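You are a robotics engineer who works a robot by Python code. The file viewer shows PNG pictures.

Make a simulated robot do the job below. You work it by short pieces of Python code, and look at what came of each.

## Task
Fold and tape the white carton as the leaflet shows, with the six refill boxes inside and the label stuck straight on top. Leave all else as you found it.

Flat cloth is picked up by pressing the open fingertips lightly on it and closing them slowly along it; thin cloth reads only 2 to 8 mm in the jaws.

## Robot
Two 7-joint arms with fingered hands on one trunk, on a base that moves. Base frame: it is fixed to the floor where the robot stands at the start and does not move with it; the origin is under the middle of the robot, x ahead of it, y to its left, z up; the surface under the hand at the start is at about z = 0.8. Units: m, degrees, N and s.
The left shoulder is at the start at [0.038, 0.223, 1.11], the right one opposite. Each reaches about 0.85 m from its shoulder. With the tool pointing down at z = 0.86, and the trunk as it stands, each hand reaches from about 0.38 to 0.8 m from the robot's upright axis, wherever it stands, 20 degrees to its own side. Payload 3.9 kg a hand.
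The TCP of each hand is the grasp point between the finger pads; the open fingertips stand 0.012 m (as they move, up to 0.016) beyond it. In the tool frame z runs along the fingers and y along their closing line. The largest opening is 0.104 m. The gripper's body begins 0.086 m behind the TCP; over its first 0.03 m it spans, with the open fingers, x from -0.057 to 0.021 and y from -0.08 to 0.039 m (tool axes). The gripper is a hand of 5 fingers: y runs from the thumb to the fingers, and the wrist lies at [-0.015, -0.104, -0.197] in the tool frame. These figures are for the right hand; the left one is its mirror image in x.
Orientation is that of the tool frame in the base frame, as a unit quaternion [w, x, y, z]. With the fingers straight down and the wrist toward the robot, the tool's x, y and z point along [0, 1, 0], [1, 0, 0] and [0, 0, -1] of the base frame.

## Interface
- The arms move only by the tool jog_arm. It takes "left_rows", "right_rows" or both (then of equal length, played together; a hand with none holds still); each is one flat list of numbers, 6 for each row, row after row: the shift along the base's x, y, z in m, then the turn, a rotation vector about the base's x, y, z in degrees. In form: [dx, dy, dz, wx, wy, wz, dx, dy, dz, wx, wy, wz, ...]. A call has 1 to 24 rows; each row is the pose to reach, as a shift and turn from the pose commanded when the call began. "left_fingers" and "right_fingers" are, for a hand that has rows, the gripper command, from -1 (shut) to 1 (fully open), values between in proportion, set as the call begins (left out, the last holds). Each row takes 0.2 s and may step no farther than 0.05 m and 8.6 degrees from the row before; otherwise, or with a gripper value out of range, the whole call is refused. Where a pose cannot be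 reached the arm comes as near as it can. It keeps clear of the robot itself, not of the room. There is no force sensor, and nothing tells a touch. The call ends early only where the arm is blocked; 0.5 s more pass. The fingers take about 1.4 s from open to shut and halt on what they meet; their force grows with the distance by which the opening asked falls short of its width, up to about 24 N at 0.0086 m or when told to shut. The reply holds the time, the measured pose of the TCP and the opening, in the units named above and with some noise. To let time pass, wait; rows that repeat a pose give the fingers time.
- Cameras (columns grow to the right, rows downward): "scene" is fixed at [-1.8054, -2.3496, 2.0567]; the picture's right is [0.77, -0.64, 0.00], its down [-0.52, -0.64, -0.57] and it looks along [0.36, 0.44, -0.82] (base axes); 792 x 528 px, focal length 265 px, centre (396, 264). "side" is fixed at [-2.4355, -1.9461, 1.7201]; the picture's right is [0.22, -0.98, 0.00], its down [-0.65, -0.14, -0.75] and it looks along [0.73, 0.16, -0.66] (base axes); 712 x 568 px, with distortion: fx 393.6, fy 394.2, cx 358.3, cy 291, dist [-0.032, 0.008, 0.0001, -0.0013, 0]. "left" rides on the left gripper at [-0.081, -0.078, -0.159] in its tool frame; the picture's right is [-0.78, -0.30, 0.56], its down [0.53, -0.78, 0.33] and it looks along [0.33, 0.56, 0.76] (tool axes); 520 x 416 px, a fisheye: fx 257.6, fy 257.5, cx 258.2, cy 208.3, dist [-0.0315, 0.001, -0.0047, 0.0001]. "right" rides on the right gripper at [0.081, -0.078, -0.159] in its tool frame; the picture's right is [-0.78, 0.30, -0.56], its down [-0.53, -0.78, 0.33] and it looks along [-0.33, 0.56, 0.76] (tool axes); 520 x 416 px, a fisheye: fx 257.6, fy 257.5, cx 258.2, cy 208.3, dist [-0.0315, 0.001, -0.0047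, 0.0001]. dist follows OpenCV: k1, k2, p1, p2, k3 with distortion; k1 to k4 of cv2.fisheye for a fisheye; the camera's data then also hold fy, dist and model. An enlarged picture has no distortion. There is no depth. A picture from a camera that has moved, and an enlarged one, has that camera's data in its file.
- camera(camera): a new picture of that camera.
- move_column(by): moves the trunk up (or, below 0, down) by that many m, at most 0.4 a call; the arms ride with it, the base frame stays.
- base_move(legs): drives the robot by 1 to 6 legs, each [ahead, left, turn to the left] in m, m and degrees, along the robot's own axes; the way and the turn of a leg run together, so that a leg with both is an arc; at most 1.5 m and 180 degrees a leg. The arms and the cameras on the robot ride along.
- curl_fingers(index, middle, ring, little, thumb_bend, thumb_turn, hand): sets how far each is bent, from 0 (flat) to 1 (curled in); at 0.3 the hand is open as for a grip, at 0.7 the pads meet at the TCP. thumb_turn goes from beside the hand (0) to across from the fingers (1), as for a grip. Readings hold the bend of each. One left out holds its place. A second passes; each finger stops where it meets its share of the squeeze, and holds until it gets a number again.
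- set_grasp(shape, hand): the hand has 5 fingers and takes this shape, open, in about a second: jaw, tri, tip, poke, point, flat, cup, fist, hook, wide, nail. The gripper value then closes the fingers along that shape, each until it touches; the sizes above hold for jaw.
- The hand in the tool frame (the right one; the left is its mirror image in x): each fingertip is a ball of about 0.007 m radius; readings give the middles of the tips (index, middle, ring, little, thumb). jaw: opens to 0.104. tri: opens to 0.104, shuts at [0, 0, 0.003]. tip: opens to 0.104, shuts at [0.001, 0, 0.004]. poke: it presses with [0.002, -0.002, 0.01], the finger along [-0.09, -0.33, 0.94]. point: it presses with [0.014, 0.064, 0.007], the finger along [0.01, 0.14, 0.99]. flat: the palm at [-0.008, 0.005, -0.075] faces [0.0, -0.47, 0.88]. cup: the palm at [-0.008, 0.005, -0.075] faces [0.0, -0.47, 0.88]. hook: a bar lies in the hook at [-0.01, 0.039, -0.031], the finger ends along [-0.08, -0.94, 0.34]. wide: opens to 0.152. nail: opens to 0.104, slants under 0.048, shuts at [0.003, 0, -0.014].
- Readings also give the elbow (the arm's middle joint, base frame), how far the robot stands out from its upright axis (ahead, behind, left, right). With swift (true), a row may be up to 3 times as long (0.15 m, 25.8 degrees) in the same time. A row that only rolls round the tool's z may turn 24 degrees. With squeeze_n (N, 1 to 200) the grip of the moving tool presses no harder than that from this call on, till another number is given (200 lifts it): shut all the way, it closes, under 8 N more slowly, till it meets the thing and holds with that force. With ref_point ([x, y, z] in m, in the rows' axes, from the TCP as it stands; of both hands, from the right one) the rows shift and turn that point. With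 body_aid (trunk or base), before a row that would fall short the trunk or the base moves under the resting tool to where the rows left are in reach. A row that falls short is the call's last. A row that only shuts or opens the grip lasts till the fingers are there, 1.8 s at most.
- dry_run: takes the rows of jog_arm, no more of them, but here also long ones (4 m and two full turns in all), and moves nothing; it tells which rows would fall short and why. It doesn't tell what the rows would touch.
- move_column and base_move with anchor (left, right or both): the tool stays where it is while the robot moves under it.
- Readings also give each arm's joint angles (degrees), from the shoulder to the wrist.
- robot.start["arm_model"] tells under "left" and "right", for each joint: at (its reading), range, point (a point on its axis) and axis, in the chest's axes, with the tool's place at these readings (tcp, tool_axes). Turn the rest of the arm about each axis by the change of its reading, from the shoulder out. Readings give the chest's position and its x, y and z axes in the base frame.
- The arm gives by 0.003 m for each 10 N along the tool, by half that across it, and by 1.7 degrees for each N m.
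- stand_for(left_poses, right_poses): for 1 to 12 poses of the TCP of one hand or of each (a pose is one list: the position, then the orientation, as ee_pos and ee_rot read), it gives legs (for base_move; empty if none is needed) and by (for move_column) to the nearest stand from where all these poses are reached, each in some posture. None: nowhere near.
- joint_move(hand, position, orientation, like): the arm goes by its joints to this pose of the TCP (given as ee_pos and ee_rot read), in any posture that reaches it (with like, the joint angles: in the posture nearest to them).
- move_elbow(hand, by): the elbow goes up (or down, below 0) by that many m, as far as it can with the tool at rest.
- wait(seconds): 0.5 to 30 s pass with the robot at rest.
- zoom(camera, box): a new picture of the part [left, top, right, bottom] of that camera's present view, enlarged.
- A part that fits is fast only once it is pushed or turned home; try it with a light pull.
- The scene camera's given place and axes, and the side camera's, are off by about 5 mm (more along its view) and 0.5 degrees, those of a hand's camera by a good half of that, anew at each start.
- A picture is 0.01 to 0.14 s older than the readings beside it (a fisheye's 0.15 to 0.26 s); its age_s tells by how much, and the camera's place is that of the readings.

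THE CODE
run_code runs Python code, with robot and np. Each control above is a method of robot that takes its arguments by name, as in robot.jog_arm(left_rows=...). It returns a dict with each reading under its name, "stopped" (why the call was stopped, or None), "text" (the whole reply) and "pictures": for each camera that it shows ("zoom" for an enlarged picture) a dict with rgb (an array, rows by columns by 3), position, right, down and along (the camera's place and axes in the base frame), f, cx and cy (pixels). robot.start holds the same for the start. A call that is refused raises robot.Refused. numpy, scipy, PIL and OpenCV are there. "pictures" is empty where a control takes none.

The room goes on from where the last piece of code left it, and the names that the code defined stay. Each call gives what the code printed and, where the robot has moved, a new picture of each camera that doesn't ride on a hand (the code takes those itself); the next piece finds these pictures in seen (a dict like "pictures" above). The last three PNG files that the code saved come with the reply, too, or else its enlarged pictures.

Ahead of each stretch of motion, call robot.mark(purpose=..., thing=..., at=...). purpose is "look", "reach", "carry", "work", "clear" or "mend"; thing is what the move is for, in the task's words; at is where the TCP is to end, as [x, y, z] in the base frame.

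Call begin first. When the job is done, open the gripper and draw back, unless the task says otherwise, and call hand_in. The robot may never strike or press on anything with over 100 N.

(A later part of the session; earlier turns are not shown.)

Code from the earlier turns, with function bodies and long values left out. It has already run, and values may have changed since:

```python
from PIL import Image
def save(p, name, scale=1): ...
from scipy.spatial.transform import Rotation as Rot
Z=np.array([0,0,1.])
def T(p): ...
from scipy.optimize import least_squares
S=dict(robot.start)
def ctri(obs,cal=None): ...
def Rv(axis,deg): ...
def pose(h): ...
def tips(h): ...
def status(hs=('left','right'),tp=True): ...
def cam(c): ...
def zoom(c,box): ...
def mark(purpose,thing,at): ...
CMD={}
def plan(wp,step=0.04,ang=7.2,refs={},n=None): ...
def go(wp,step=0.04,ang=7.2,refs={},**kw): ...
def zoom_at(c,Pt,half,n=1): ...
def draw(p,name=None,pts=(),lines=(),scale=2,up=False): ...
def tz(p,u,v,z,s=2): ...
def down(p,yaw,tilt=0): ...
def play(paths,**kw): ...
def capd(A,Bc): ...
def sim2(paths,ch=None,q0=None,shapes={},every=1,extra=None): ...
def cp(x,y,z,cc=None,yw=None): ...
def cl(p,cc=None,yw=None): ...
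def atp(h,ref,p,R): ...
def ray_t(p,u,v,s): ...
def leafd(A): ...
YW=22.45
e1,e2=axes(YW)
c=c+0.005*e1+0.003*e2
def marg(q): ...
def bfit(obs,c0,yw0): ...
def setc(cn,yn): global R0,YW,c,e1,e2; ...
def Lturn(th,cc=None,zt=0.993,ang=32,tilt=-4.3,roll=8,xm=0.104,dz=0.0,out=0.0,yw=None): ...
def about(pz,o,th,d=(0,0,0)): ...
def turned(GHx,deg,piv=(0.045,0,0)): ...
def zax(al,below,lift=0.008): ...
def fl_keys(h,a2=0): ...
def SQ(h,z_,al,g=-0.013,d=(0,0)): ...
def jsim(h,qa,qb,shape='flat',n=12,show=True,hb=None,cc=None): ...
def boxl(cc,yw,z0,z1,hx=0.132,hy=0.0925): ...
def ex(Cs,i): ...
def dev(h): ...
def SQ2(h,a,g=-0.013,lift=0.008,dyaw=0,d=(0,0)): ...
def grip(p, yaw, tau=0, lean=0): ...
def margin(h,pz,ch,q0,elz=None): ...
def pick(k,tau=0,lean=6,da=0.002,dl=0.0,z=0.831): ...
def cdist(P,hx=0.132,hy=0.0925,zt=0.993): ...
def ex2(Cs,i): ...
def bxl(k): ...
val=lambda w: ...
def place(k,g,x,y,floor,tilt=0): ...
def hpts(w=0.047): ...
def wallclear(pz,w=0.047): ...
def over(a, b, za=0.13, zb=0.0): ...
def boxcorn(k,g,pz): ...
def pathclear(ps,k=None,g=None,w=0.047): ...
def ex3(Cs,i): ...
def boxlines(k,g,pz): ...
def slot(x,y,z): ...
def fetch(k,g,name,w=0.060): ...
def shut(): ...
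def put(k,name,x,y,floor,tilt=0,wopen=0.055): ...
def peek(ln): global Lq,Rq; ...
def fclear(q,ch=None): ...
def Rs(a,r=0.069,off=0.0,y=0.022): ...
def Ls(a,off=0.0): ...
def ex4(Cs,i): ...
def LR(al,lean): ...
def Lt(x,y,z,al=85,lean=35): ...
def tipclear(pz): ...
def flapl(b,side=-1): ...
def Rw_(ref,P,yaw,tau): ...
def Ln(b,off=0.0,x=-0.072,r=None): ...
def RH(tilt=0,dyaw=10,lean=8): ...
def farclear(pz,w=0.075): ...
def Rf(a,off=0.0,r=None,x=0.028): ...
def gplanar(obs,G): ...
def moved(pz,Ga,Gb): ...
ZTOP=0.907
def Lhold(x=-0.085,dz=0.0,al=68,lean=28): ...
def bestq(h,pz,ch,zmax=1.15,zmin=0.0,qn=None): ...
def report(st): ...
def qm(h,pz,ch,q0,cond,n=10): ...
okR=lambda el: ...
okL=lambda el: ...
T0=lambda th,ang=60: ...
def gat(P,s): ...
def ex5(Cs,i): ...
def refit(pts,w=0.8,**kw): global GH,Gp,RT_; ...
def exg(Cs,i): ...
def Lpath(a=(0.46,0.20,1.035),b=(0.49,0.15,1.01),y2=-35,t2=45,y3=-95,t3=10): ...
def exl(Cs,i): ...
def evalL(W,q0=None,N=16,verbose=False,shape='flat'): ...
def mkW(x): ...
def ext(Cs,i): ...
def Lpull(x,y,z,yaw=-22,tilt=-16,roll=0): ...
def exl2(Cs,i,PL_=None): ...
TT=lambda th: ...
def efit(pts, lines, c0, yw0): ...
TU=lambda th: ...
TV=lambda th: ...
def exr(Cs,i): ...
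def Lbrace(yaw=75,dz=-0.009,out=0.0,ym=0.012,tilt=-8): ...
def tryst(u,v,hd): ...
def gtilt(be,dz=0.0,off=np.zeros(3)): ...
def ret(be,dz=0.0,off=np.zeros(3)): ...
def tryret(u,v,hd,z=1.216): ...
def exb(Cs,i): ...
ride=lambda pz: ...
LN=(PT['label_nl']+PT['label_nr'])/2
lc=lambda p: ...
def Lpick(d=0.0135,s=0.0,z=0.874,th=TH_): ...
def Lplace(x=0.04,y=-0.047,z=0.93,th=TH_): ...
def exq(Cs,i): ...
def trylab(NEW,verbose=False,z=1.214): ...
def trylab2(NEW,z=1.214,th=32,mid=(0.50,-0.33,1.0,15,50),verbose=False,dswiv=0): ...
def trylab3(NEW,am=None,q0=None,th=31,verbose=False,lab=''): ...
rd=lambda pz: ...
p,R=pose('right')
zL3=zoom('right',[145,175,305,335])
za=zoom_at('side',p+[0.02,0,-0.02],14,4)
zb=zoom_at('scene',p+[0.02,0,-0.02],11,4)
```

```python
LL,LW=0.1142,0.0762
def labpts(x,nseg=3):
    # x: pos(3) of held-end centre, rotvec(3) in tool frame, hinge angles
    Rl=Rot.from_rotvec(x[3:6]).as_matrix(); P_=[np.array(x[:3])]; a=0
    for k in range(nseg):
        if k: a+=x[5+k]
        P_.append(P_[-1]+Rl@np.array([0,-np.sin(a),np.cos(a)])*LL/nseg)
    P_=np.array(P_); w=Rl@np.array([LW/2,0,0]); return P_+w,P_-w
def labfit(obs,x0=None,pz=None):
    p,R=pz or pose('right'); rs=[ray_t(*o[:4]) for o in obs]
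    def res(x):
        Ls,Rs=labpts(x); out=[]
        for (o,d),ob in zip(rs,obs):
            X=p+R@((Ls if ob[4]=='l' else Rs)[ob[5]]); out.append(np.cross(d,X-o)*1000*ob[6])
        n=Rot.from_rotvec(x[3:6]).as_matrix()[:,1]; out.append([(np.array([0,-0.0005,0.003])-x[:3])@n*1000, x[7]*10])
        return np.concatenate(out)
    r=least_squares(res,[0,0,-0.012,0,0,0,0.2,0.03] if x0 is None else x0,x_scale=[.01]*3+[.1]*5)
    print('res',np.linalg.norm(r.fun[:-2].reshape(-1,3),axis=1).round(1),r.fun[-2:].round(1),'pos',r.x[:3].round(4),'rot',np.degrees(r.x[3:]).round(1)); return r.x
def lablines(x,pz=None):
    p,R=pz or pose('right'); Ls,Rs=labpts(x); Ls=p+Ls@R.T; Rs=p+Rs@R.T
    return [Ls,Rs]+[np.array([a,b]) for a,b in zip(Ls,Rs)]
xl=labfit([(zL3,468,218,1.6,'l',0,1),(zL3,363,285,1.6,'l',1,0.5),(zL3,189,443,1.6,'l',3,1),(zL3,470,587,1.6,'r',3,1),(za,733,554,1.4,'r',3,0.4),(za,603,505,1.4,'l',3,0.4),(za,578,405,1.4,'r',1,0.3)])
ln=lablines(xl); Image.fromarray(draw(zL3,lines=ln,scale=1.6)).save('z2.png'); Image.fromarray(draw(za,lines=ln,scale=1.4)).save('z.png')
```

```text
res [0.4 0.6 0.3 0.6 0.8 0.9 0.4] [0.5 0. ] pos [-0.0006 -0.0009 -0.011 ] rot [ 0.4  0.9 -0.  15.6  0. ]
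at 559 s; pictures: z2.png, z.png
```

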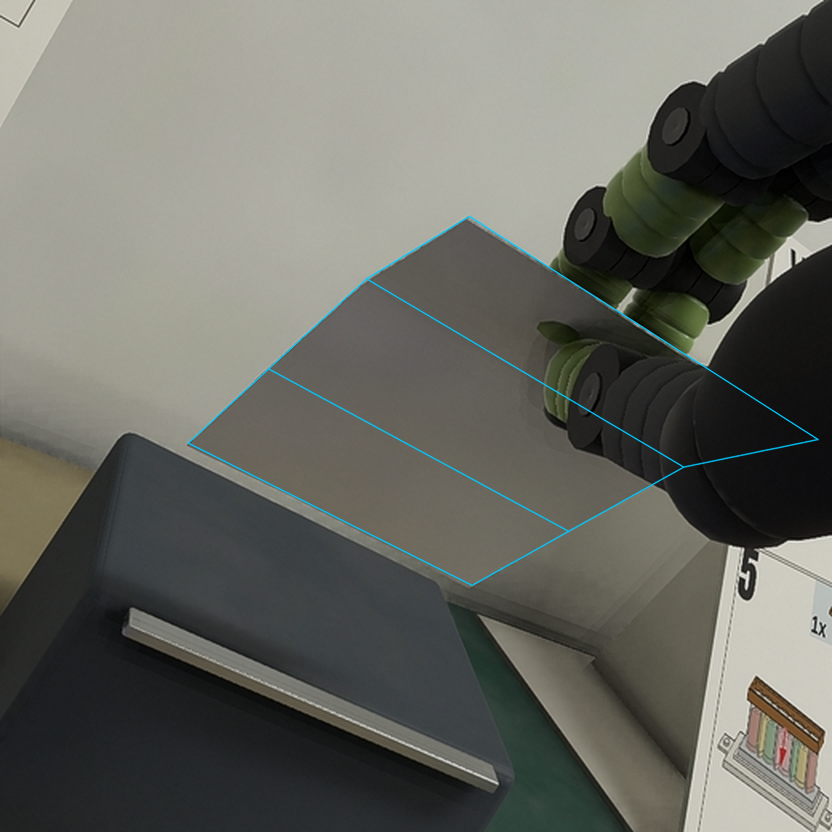

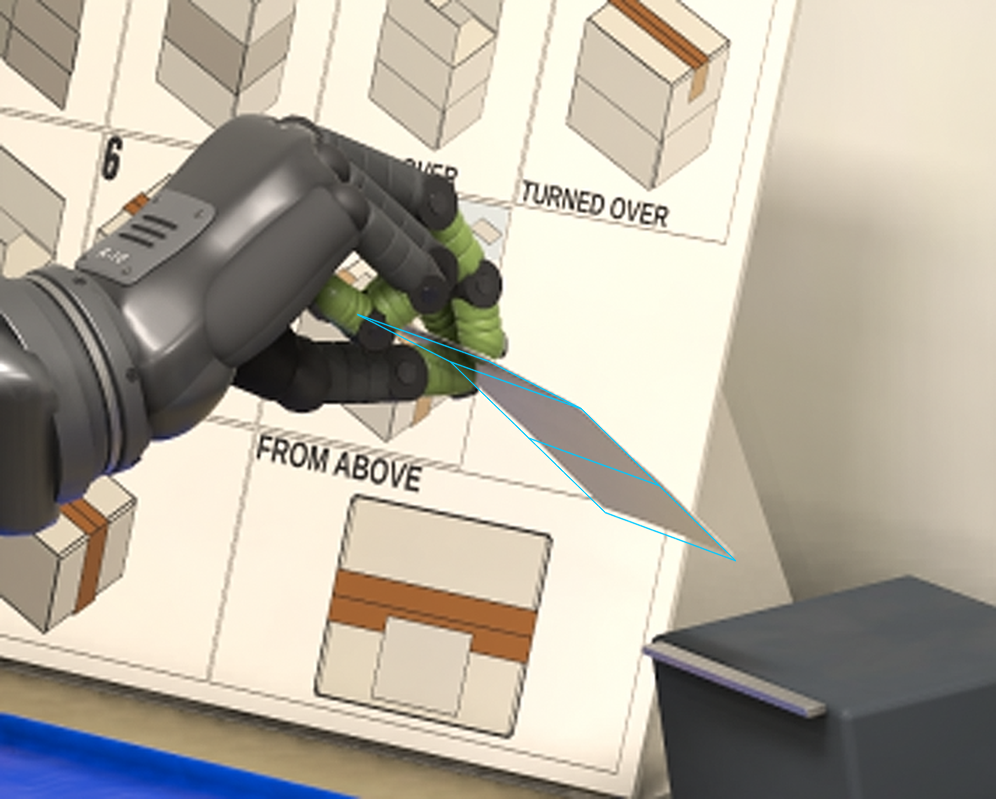

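```python
YL=-0.0464; ZL=0.9065
def Rlab(th): return down([0,0,0],YW+90,90-th)[1]@Rot.from_rotvec(xl[3:6]).as_matrix().T
HNG=lambda:(labpts(xl)[0][1]+labpts(xl)[1][1])/2
def Llay(al,th,dz=0.0,dx=0.0):
    h=cp(-LL/2+dx+2*LL/3*np.cos(np.radians(al)),YL,ZL+dz+2*LL/3*np.sin(np.radians(al))); return atp('right',HNG(),h,Rlab(th))
hovL=Llay(42,26.4,0.016); print(cl(hovL[0]),[cl(a[[0,-1]]).round(4).tolist() for a in lablines(xl,hovL)[:2]])
Lhov2=(np.array([0.535,0.265,1.035]),CMD['left'][1])
midL=down([0.47,-0.12,1.035],42,61)
PP=plan({'right':[midL,hovL],'left':[Lhov2]},step=0.04,ang=6.5); PR=PP['right']
def exlab(Cs,i):
    pts=np.vstack(lablines(xl,PR[i])[:2]); lb_={'lab':(pts[3],pts[7],0.002),'lab2':(pts[0],pts[4],0.002)}
    return exq(Cs,i)+' lab-box %.3f leaf %.3f L %.3f '%(cdist(pts,zt=ZTOP),leafd(lb_),capd(Cs['left'],lb_)[0])+ex4(Cs,i)
qq=sim2(PP,extra=exlab,every=2)
PR=[Llay(a_,t_) for a_,t_ in [(42,26.4),(32,29),(22,32),(12,34),(3,36)]]
q2=sim2({'right':PR},q0=qq,extra=exlab)
```

```text
[ 0.0233 -0.0469  0.9863] [[[0.0336, -0.0845, 0.9904], [-0.0571, -0.0845, 0.9225]], [[0.0336, -0.0083, 0.9904], [-0.0571, -0.0083, 0.9225]]]
0 r [  7  34   2  97 -32 -18  63] e0.000 el[ 0.03 -0.44  0.95] l [ 93  35 -97  89  59 -96 101] e0.000 el[0.22 0.37 1.22]  | 0.326 upper-upper leaf 0.206 box 0.347 cam  minz 0.877 lab-box 0.427 leaf 0.105 L 0.524 Lmaxv 0.439
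2 r [  5  40  -3 105 -26 -17  64] e0.000 el[ 0.02 -0.47  0.96] l [ 93  35 -97  88  59 -96 100] e0.000 el[0.22 0.37 1.23]  | 0.326 upper-upper leaf 0.224 box 0.322 cam  minz 0.894 lab-box 0.358 leaf 0.129 L 0.461 Lmaxv 0.438
4 r [  5  44 -10 111 -21 -15  65] e0.000 el[ 0.03 -0.49  0.98] l [ 94  35 -97  86  59 -96  98] e0.000 el[0.22 0.37 1.23]  | 0.326 upper-upper leaf 0.245 box 0.297 cam  minz 0.910 lab-box 0.272 leaf 0.145 L 0.398 Lmaxv 0.438
6 r [ 10  47 -18 114 -18 -11  65] e0.000 el[ 0.04 -0.49  0.99] l [ 94  35 -97  84  59 -95  96] e0.000 el[0.22 0.37 1.23]  | 0.326 upper-upper leaf 0.262 box 0.264 thumb  minz 0.922 lab-box 0.188 leaf 0.163 L 0.339 Lmaxv 0.437
8 r [ 17  47 -29 114 -16  -7  64] e0.000 el[ 0.07 -0.49  1.  ] l [ 95  35 -97  83  60 -95  95] e0.000 el[0.22 0.37 1.23]  | 0.281 cam-fing leaf 0.278 box 0.202 thumb  minz 0.929 lab-box 0.114 leaf 0.181 L 0.277 Lmaxv 0.436
10 r [ 26  45 -41 112 -14  -2  64] e0.000 el[ 0.1  -0.48  1.  ] l [ 95  34 -96  81  60 -94  93] e0.000 el[0.22 0.36 1.24]  | 0.223 cam-fing leaf 0.291 box 0.145 thumb  minz 0.932 lab-box 0.064 leaf 0.199 L 0.229 Lmaxv 0.435
12 r [ 35  39 -52 105 -13   6  65] e0.000 el[ 0.14 -0.45  1.  ] l [ 96  34 -96  79  60 -94  92] e0.000 el[0.23 0.36 1.24]  | 0.177 cam-fing leaf 0.299 box 0.093 thumb  minz 0.934 lab-box 0.052 leaf 0.217 L 0.170 Lmaxv 0.433
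14 r [ 42  31 -60  95 -14  17  66] e0.000 el[ 0.18 -0.41  1.  ] l [ 96  34 -96  77  60 -94  90] e0.000 el[0.23 0.36 1.24]  | 0.152 wrist-fing leaf 0.301 box 0.062 thumb  minz 0.935 lab-box 0.038 leaf 0.248 L 0.137 Lmaxv 0.432
16 r [ 48  20 -66  80 -15  30  66] e0.000 el[ 0.21 -0.35  1.01] l [ 96  33 -96  75  60 -93  89] e0.000 el[0.23 0.36 1.24]  | 0.116 thumb-fing leaf 0.289 box 0.042 thumb  minz 0.936 lab-box 0.019 leaf 0.296 L 0.119 Lmaxv 0.430
17 r [ 48  18 -67  77 -15  33  66] e0.000 el[ 0.22 -0.34  1.01] l [ 97  33 -96  75  60 -93  88] e0.000 el[0.23 0.36 1.24]  | 0.109 thumb-fing leaf 0.282 box 0.038 thumb  minz 0.934 lab-box 0.015 leaf 0.304 L 0.121 Lmaxv 0.429
0 r [ 47  17 -66  74 -15  35  65] e0.000 el[ 0.21 -0.33  1.  ]  | 0.111 thumb-fing leaf 0.274 box 0.022 thumb  minz 0.918 lab-box -0.001 leaf 0.296 L 0.135 Lmaxv 0.429
1 r [ 48  19 -68  75 -16  34  66] e0.000 el[ 0.22 -0.34  1.01]  | 0.118 thumb-fing leaf 0.275 box 0.013 thumb  minz 0.918 lab-box -0.014 leaf 0.290 L 0.150 Lmaxv 0.429
2 r [ 49  20 -70  76 -17  32  68] e0.000 el[ 0.22 -0.35  1.01]  | 0.124 thumb-fing leaf 0.274 box 0.004 thumb  minz 0.911 lab-box -0.028 leaf 0.282 L 0.162 Lmaxv 0.429
3 r [ 50  21 -72  76 -17  32  68] e0.000 el[ 0.22 -0.35  1.01]  | 0.130 thumb-fing leaf 0.270 box -0.007 thumb  minz 0.900 lab-box -0.043 leaf 0.276 L 0.170 Lmaxv 0.429
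4 r [ 50  21 -73  75 -18  31  69] e0.000 el[ 0.22 -0.35  1.02]  | 0.134 thumb-fing leaf 0.267 box -0.017 thumb  minz 0.890 lab-box -0.056 leaf 0.271 L 0.177 Lmaxv 0.429
at 559 s; pictures: none, as the robot has not moved
```

```python
hovL=Llay(42,26.4,0.02)
PP=plan({'right':[midL,(hovL[0]+0.05*e1+np.array([0,0,0.025]),Rv(Z,-10)@hovL[1]),hovL],'left':[Lhov2]},step=0.04,ang=6.5)
r=play(PP); print(r['stopped'],dev('right')); status(tp=False)
ln=lablines(xl); tgt=[np.array([cp(x,y,0.906) for x,y in [(-LL/2,YL-LW/2),(LL/2,YL-LW/2),(LL/2,YL+LW/2),(-LL/2,YL+LW/2),(-LL/2,YL-LW/2)]])]
bl=boxl(c,YW,0.80,0.906,0.131,0.0915)
Rq=cam('right'); Lq=cam('left'); Image.fromarray(np.hstack([draw(Lq,lines=ln+tgt+bl,scale=1.7),draw(Rq,lines=ln+tgt+bl,scale=1.7)])).save('h.png')
zs_=zoom_at('scene',cp(0,-0.03,0.92),14,4); Image.fromarray(draw(zs_,lines=ln+tgt,scale=1.3)).save('z2.png')
```

```text
None (array([ 0.0004,  0.    , -0.0001]), array([ 0.1,  0.3, -0.3]))
left tcp [0.5354 0.2662 1.0344] q [ 96  34 -95  76  60 -94  88] elbow [0.226 0.361 1.24 ] bend [0.2, 0.2, 0.05, 0.01, 0.21, 0.94] w 0.1218
right tcp [0.4161 0.1232 0.9902] q [ 48  19 -66  79 -15  32  67] elbow [ 0.22  -0.342  1.005] bend [0.71, 0.71, 1.0, 1.0, 0.71, 1.0] w 0.0
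t 564.0 robot [-0.051 -0.042] 2.9 chest [-0.072 -0.041  1.215] pitch 1.0 [-0.329, 0.062]
at 564 s; pictures: scene, side, h.png, z2.png
```

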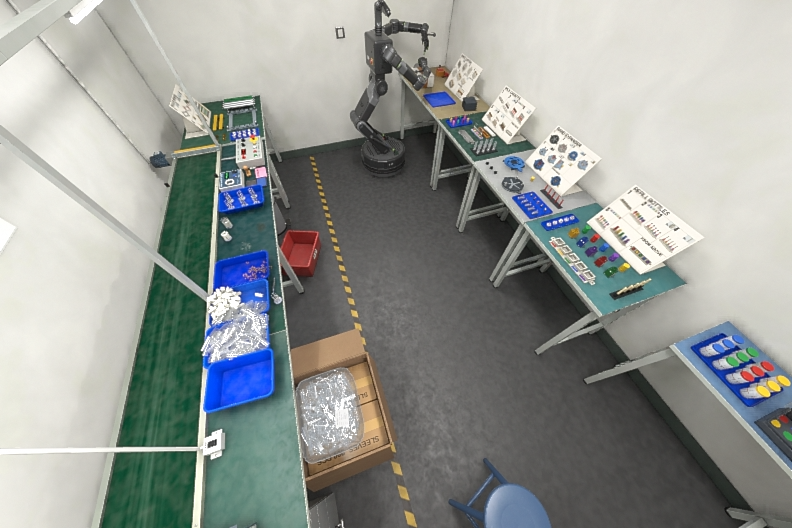

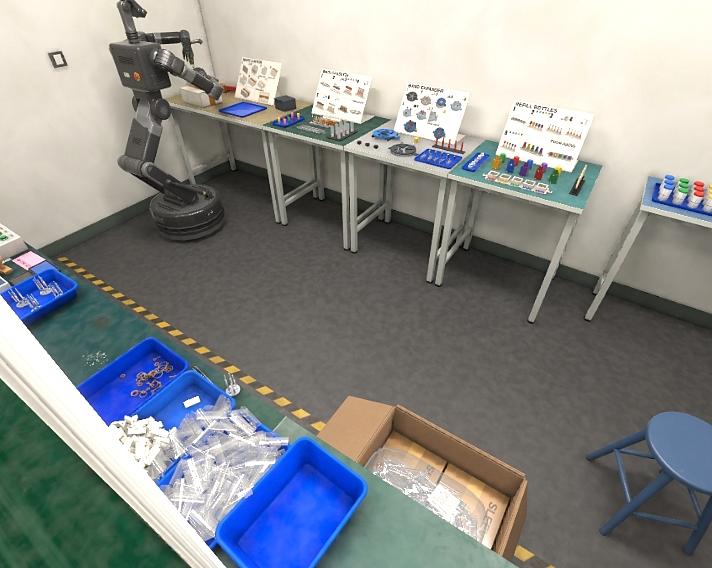

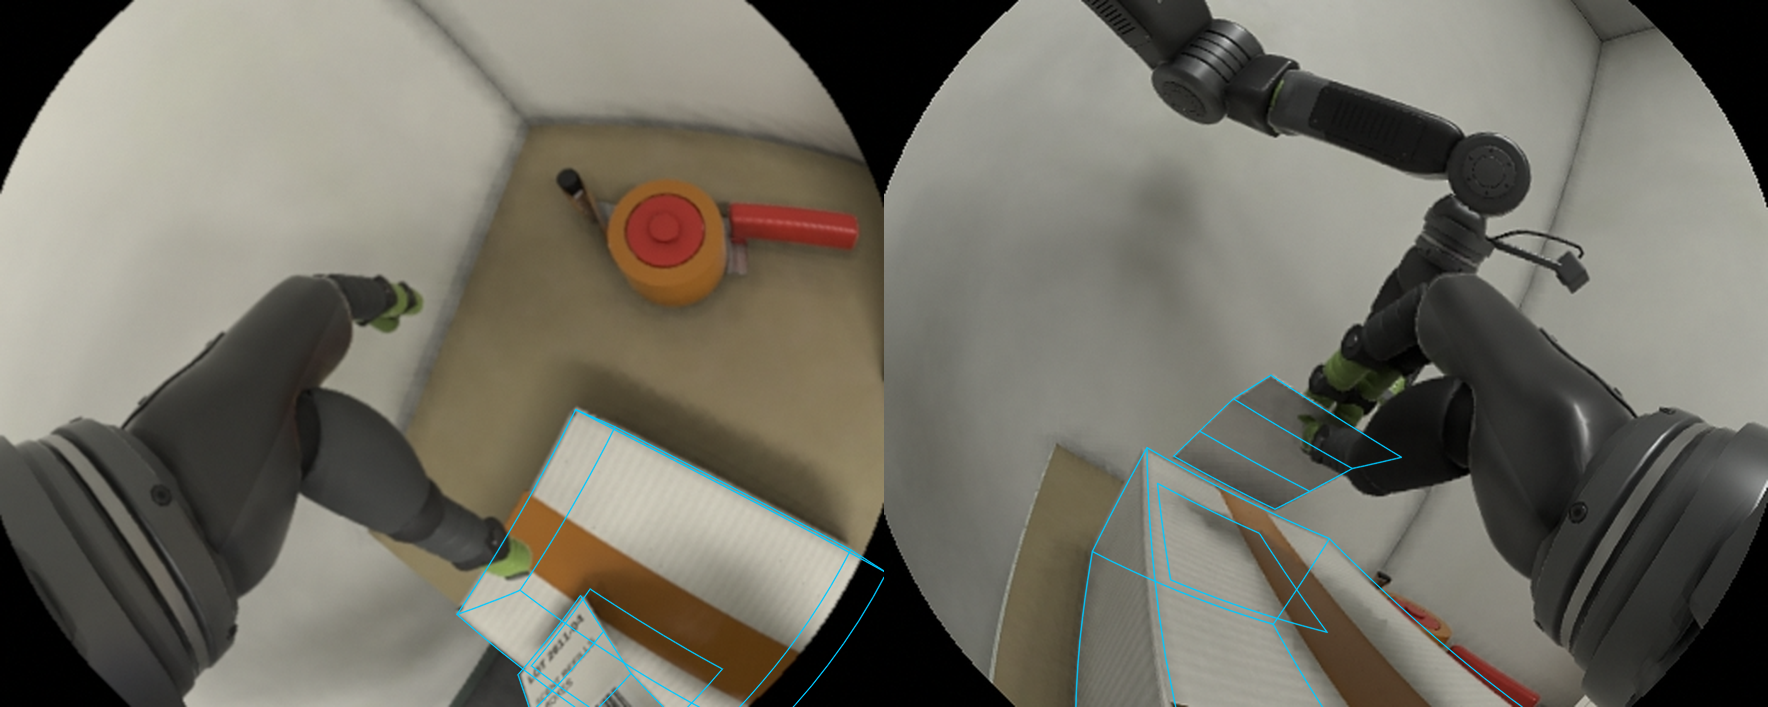

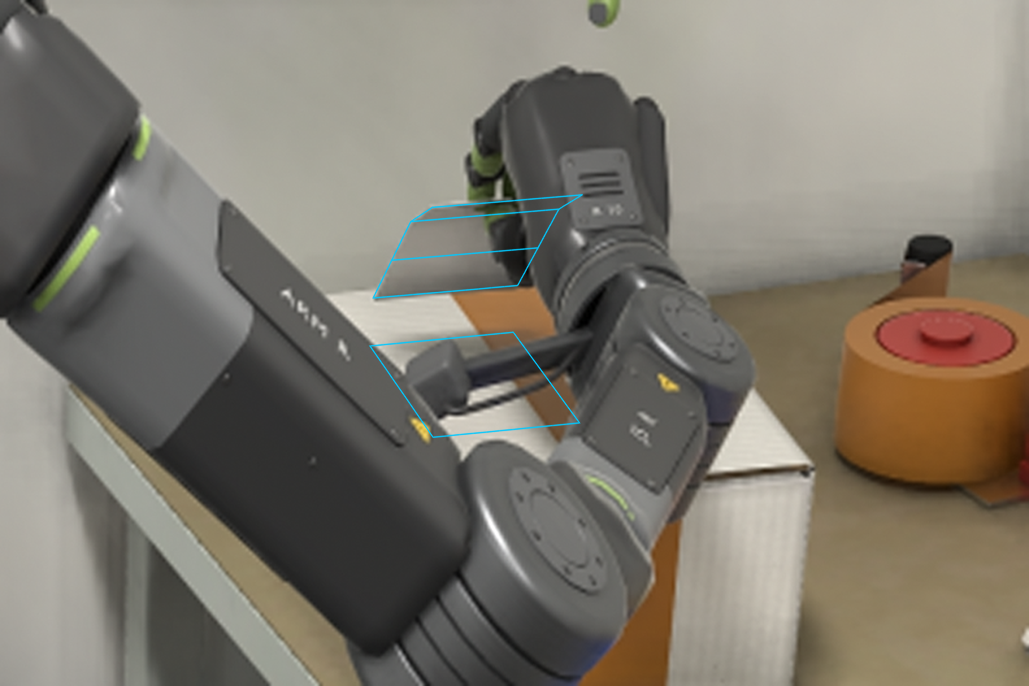

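```python
zR=zoom('right',[115,215,315,415]); Image.fromarray(draw(zR,lines=ln+tgt+bl[:2],scale=2.0)).save('z.png')
zLf=zoom('left',[260,226,450,416]); Image.fromarray(draw(zLf,lines=ln+tgt+bl[:2],scale=2.0)).save('z2.png')
```

```text
at 564 s; pictures: z.png, z2.png
```

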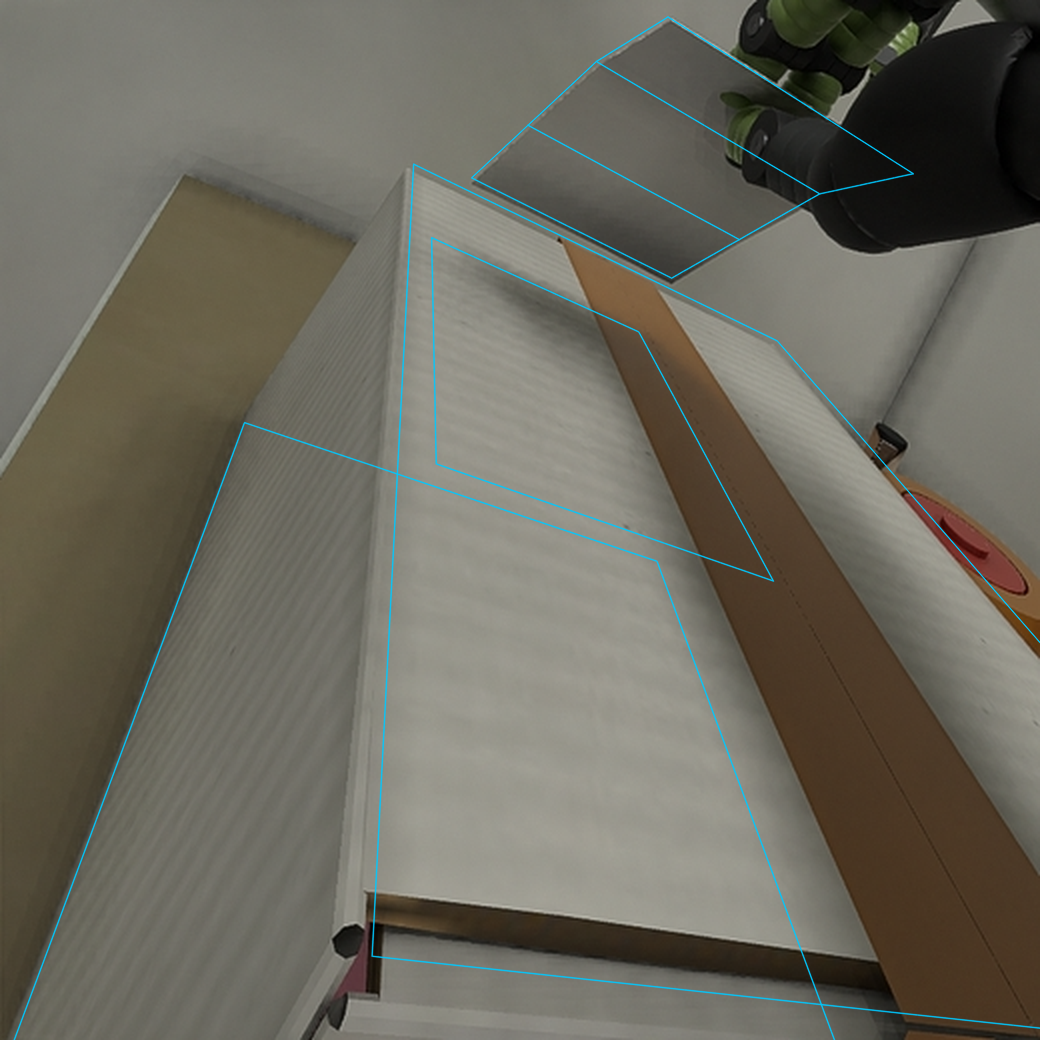

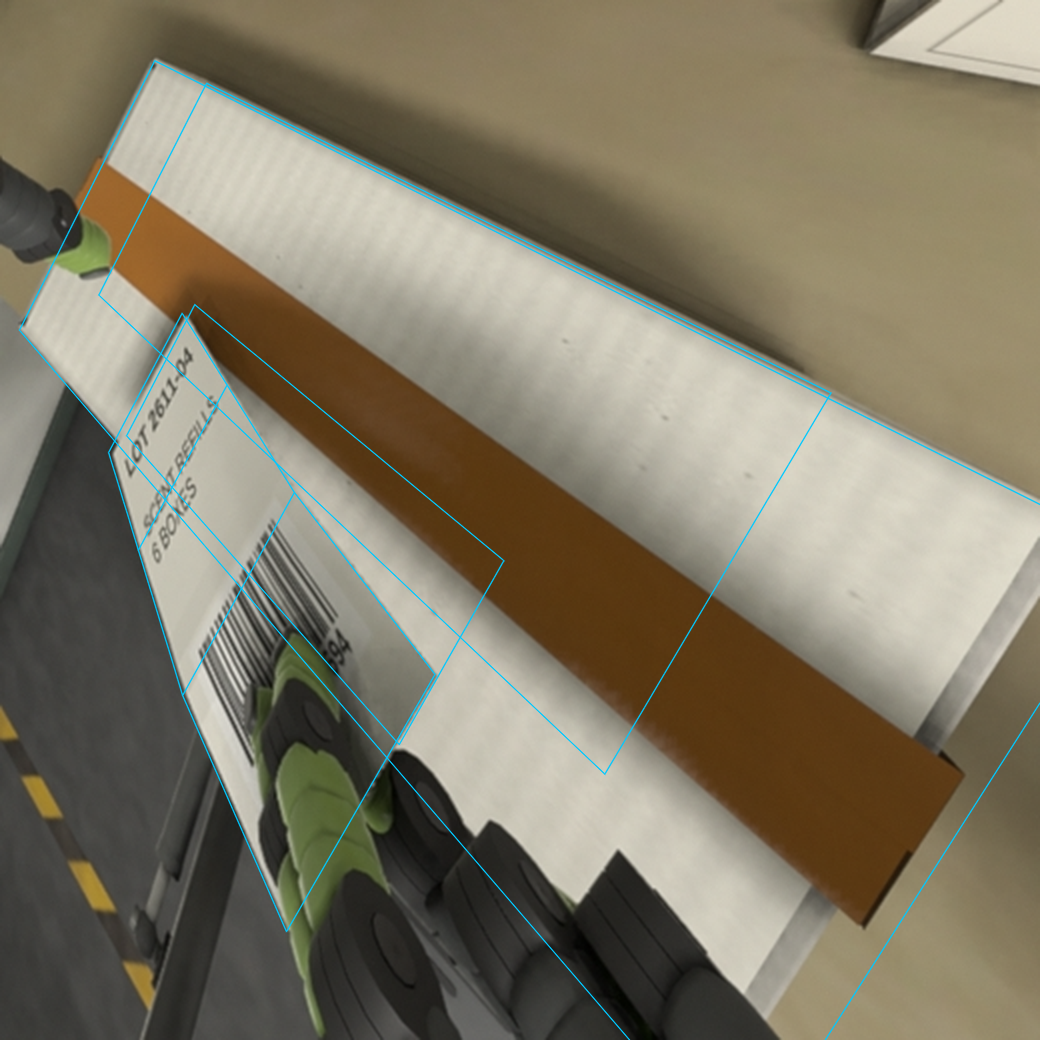

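```python
pr=[((905,1022),(862,925)),((658,289),(99,158)),((407,169),(20,328)),((772,345),(155,61)),((880,962),(809,884))]
Xs=[]
for a_,b_ in pr:
    X,e=ctri([(zR,*a_,2.0),(zLf,*b_,2.0)]); Xs.append(cl(T(X))); print(Xs[-1].round(4),e)
for z in (0.904,0.9025):
    print(z,'R tape near',[cl(tz(zR,u,v,z,2.0))[:2].round(4).tolist() for u,v in [(562,240),(700,555),(880,962)]],'far',[cl(tz(zR,u,v,z,2.0))[:2].round(4).tolist() for u,v in [(658,289),(1039,870)]])
    print(z,'L tape far',[cl(tz(zLf,u,v,z,2.0))[:2].round(4).tolist() for u,v in [(99,158),(964,773)]],'near',[cl(tz(zLf,u,v,z,2.0))[:2].round(4).tolist() for u,v in [(112,268),(862,925)]])
```

```text
[ 0.1292 -0.0233  0.9031] [0.0002, 0.0002]
[-0.1342  0.0251  0.9038] [0.0018, 0.0018]
[-0.1321 -0.0922  0.903 ] [0.0, 0.0]
[-0.1317  0.0911  0.903 ] [0.0002, 0.0002]
[ 0.1227 -0.0238  0.9032] [0.0007, 0.0007]
0.904 R tape near [[-0.1334, -0.0231], [0.0532, -0.0243], [0.124, -0.0245]] far [[-0.1293, 0.0246], [0.1071, 0.0238]]
0.904 L tape far [[-0.1352, 0.0236], [0.1295, 0.0241]] near [[-0.1, -0.0235], [0.129, -0.0227]]
0.9025 R tape near [[-0.1398, -0.021], [0.0503, -0.0222], [0.1225, -0.0224]] far [[-0.1356, 0.0276], [0.1053, 0.0268]]
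0.9025 L tape far [[-0.1358, 0.0232], [0.1302, 0.0237]] near [[-0.1005, -0.0241], [0.1297, -0.0234]]
at 564 s; pictures: none, as the robot has not moved
```

```python
ZL=0.9037; DX=-0.002
wp=[Llay(42,26.4,0.0,DX)]+[Llay(a_,t_,0,DX) for a_,t_ in [(34,28.5),(26,30.5),(18,32.5),(10,34.5),(2,36)]]
mark('carry','label onto the top of the white carton',wp[-1][0])
r=go({'right':wp},step=0.009,ang=3); print(r['stopped'],dev('right')); print(cl(tips('right')[[0,1,4]]).round(4))
tgt=[np.array([cp(x+DX,y,0.9037) for x,y in [(-LL/2,YL-LW/2),(LL/2,YL-LW/2),(LL/2,YL+LW/2),(-LL/2,YL+LW/2),(-LL/2,YL-LW/2)]])]
def lablook():
    global zR,zLf
    zR=zoom('right',[125,160,315,350]); Image.fromarray(draw(zR,lines=tgt,scale=1.8)).save('z.png')
    zLf=zoom('left',[280,290,406,416]); Image.fromarray(draw(zLf,lines=tgt,scale=1.8)).save('z2.png')
lablook()
```

```text
None (array([-0.0004, -0.0005,  0.0016]), array([-0.1, -0.1, -0.2]))
[[ 0.0336 -0.0563  0.9266]
 [ 0.0335 -0.0383  0.9274]
 [ 0.0402 -0.0475  0.9181]]
at 566 s; pictures: scene, side, z.png, z2.png
```

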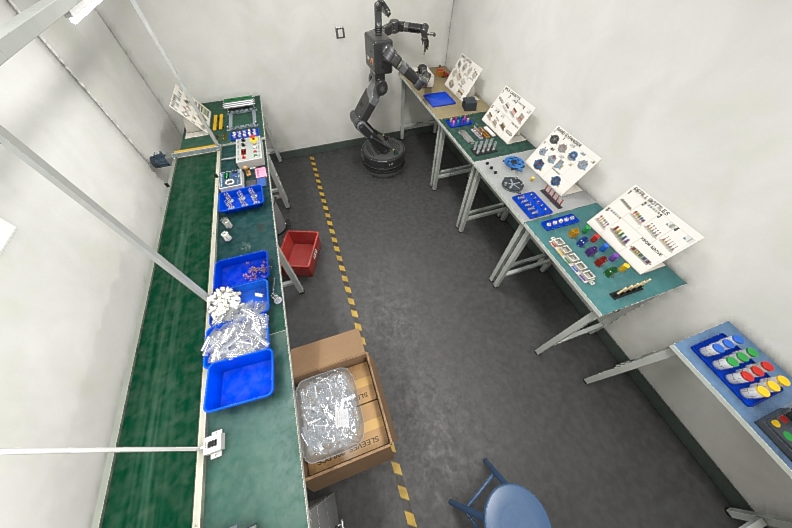

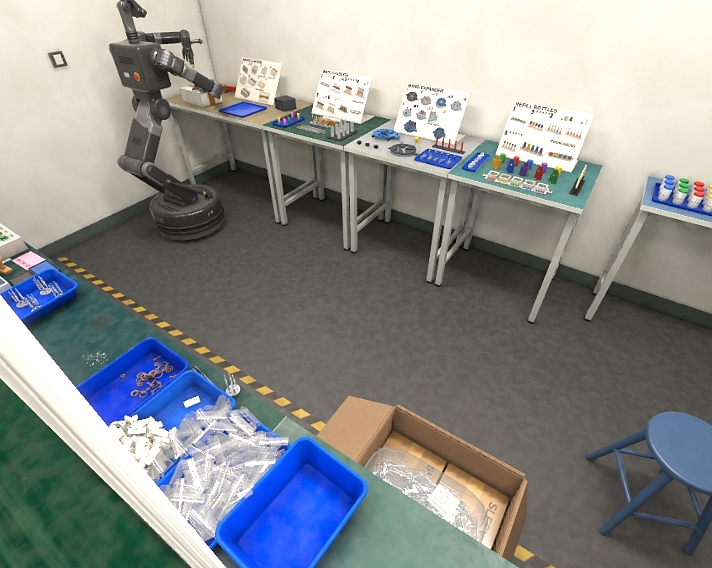

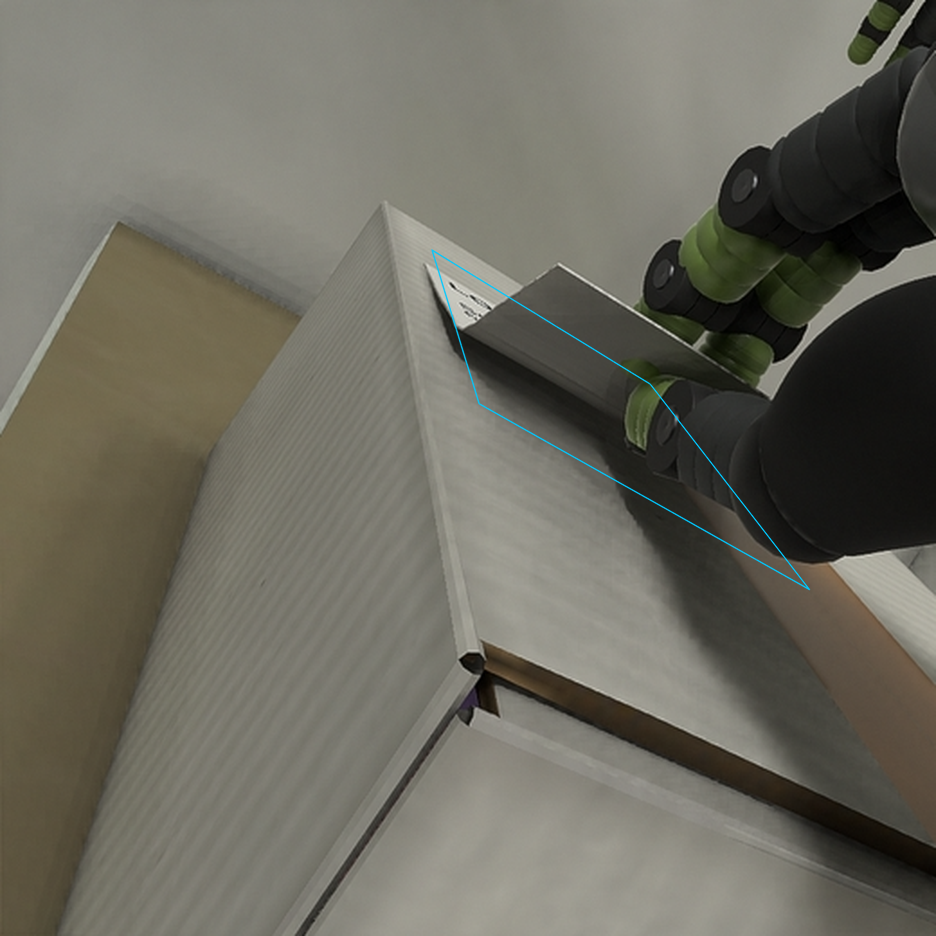

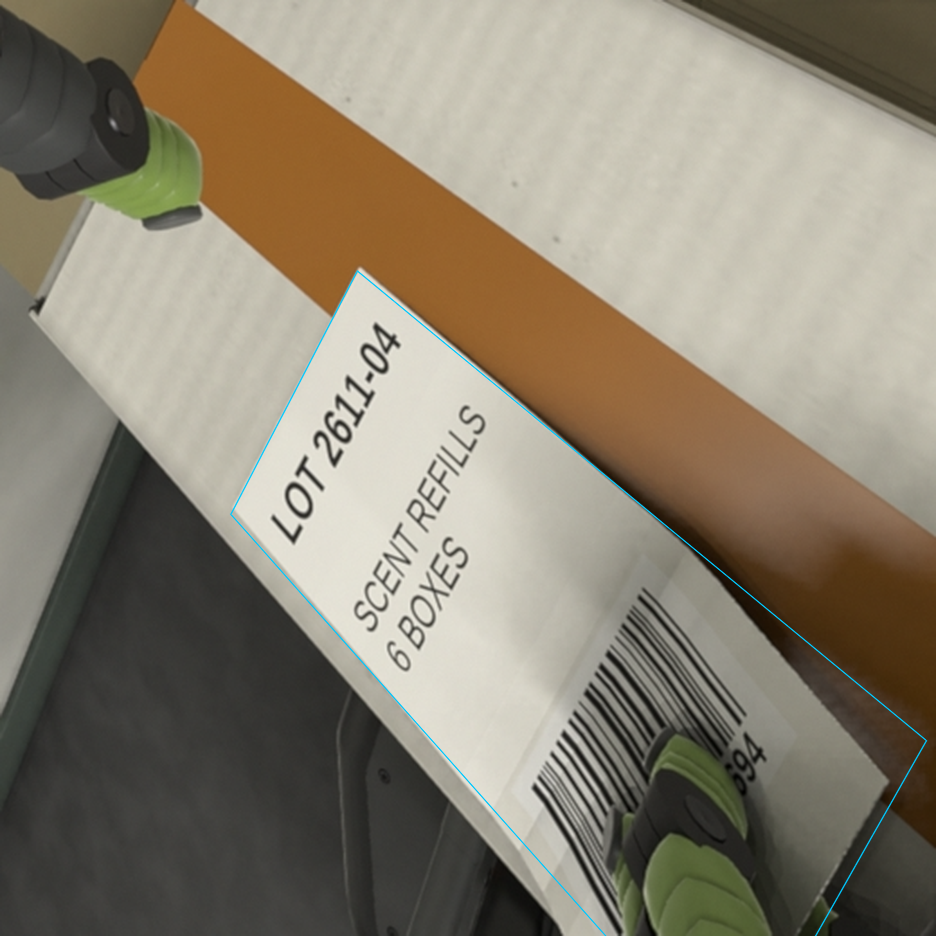

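```python
p0,Rr=CMD['right']
mark('clear','label',p0+0.03*e1)
r=play({'right':[CMD['right']]},right_fingers=val(0.011)); print(S['right_grip_width'],cl(tips('right')[[0,1,4]]).round(4))
r=go({'right':[(p0+0.008*e1+np.array([0,0,-0.001]),Rr)]},step=0.005); print(dev('right'),cl(tips('right')[[0,1,4]]).round(4))
lablook()
```

```text
0.0114 [[ 0.0302 -0.0562  0.9308]
 [ 0.0294 -0.0383  0.9305]
 [ 0.0444 -0.0476  0.9131]]
(array([ 0.0001,  0.0011, -0.0002]), array([-0.1, -0.1, -0.2])) [[ 0.0365 -0.0556  0.9279]
 [ 0.0357 -0.0377  0.9276]
 [ 0.0498 -0.0475  0.9128]]
at 569 s; pictures: scene, side, z.png, z2.png
```

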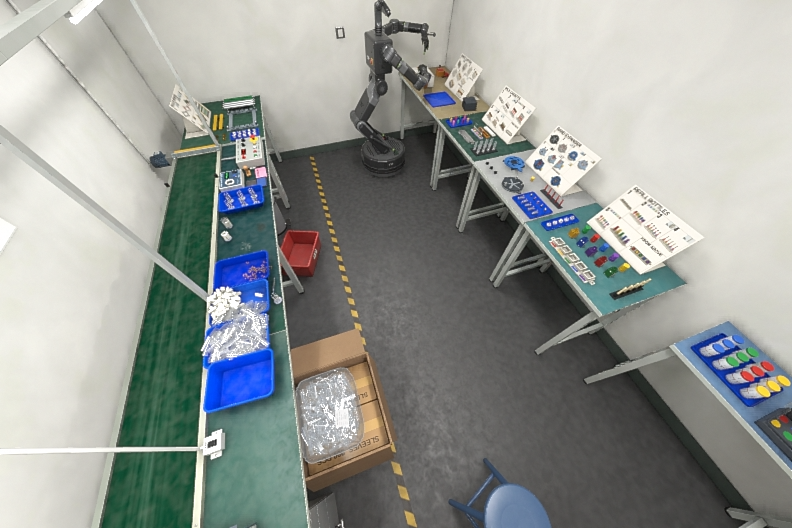

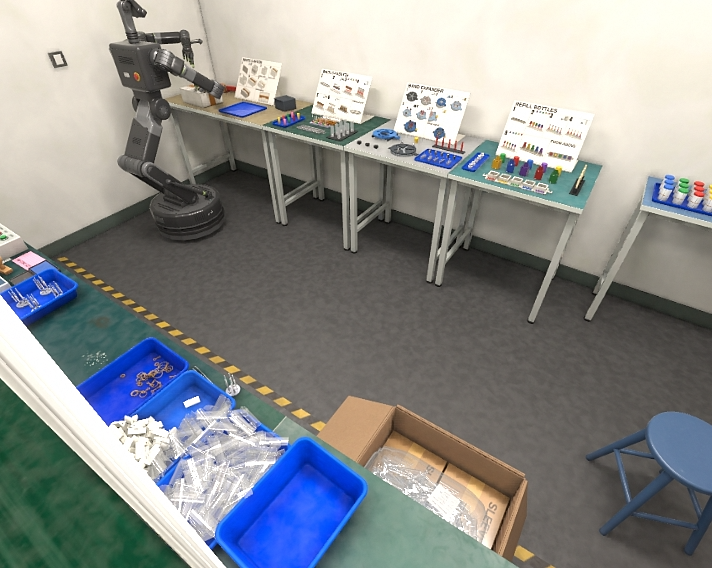

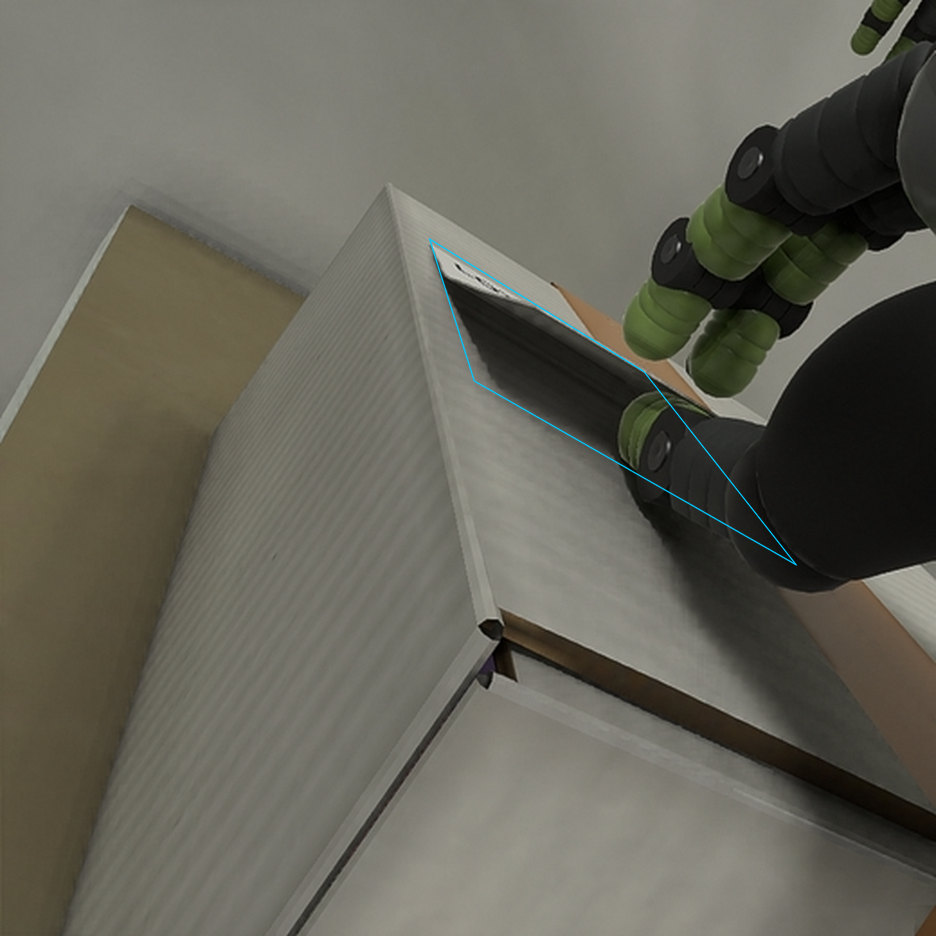

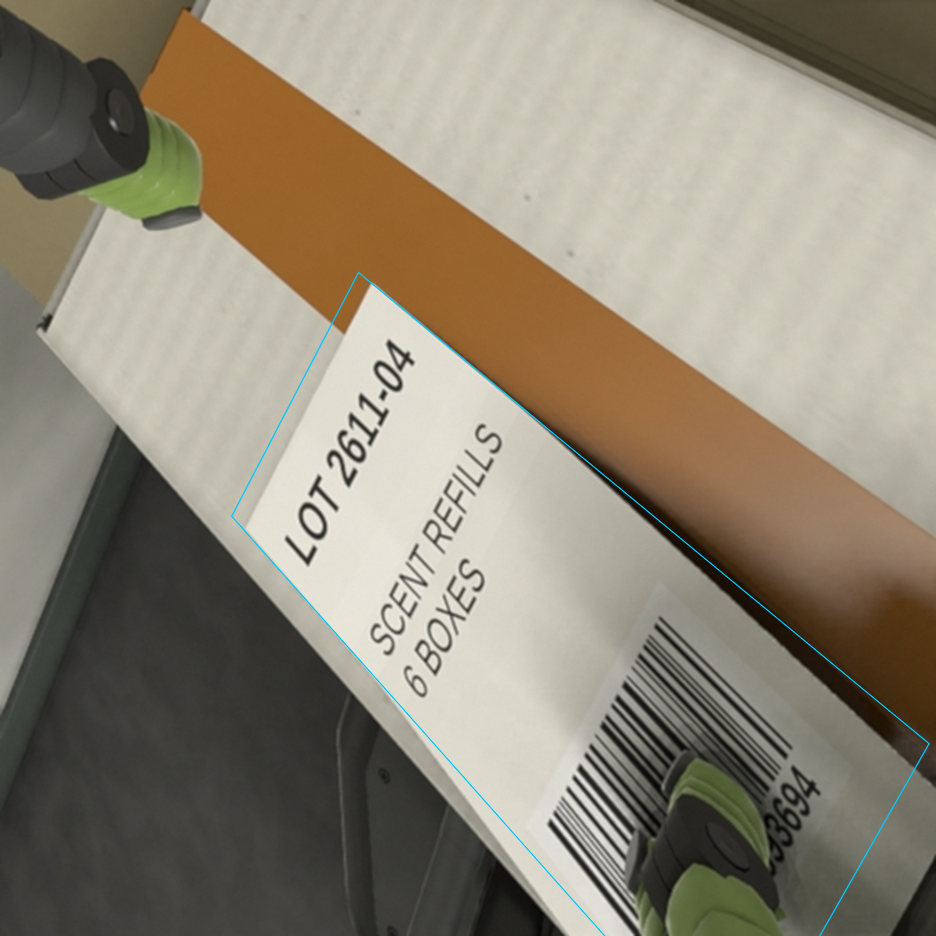

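```python
p1=CMD['right'][0]
r=go({'right':[(p1+0.002*e1+np.array([0,0,0.004]),Rr),(p1+0.024*e1+np.array([0,0,0.005]),Rr)]},step=0.006); print(dev('right'),cl(tips('right')[[0,1,4]]).round(4))
lablook()
```

```text
(array([0.0008, 0.0005, 0.0004]), array([-0.1, -0.2, -0.3])) [[ 0.0598 -0.0545  0.9356]
 [ 0.0588 -0.0363  0.9359]
 [ 0.075  -0.0457  0.9138]]
at 571 s; pictures: scene, side, z.png, z2.png
```

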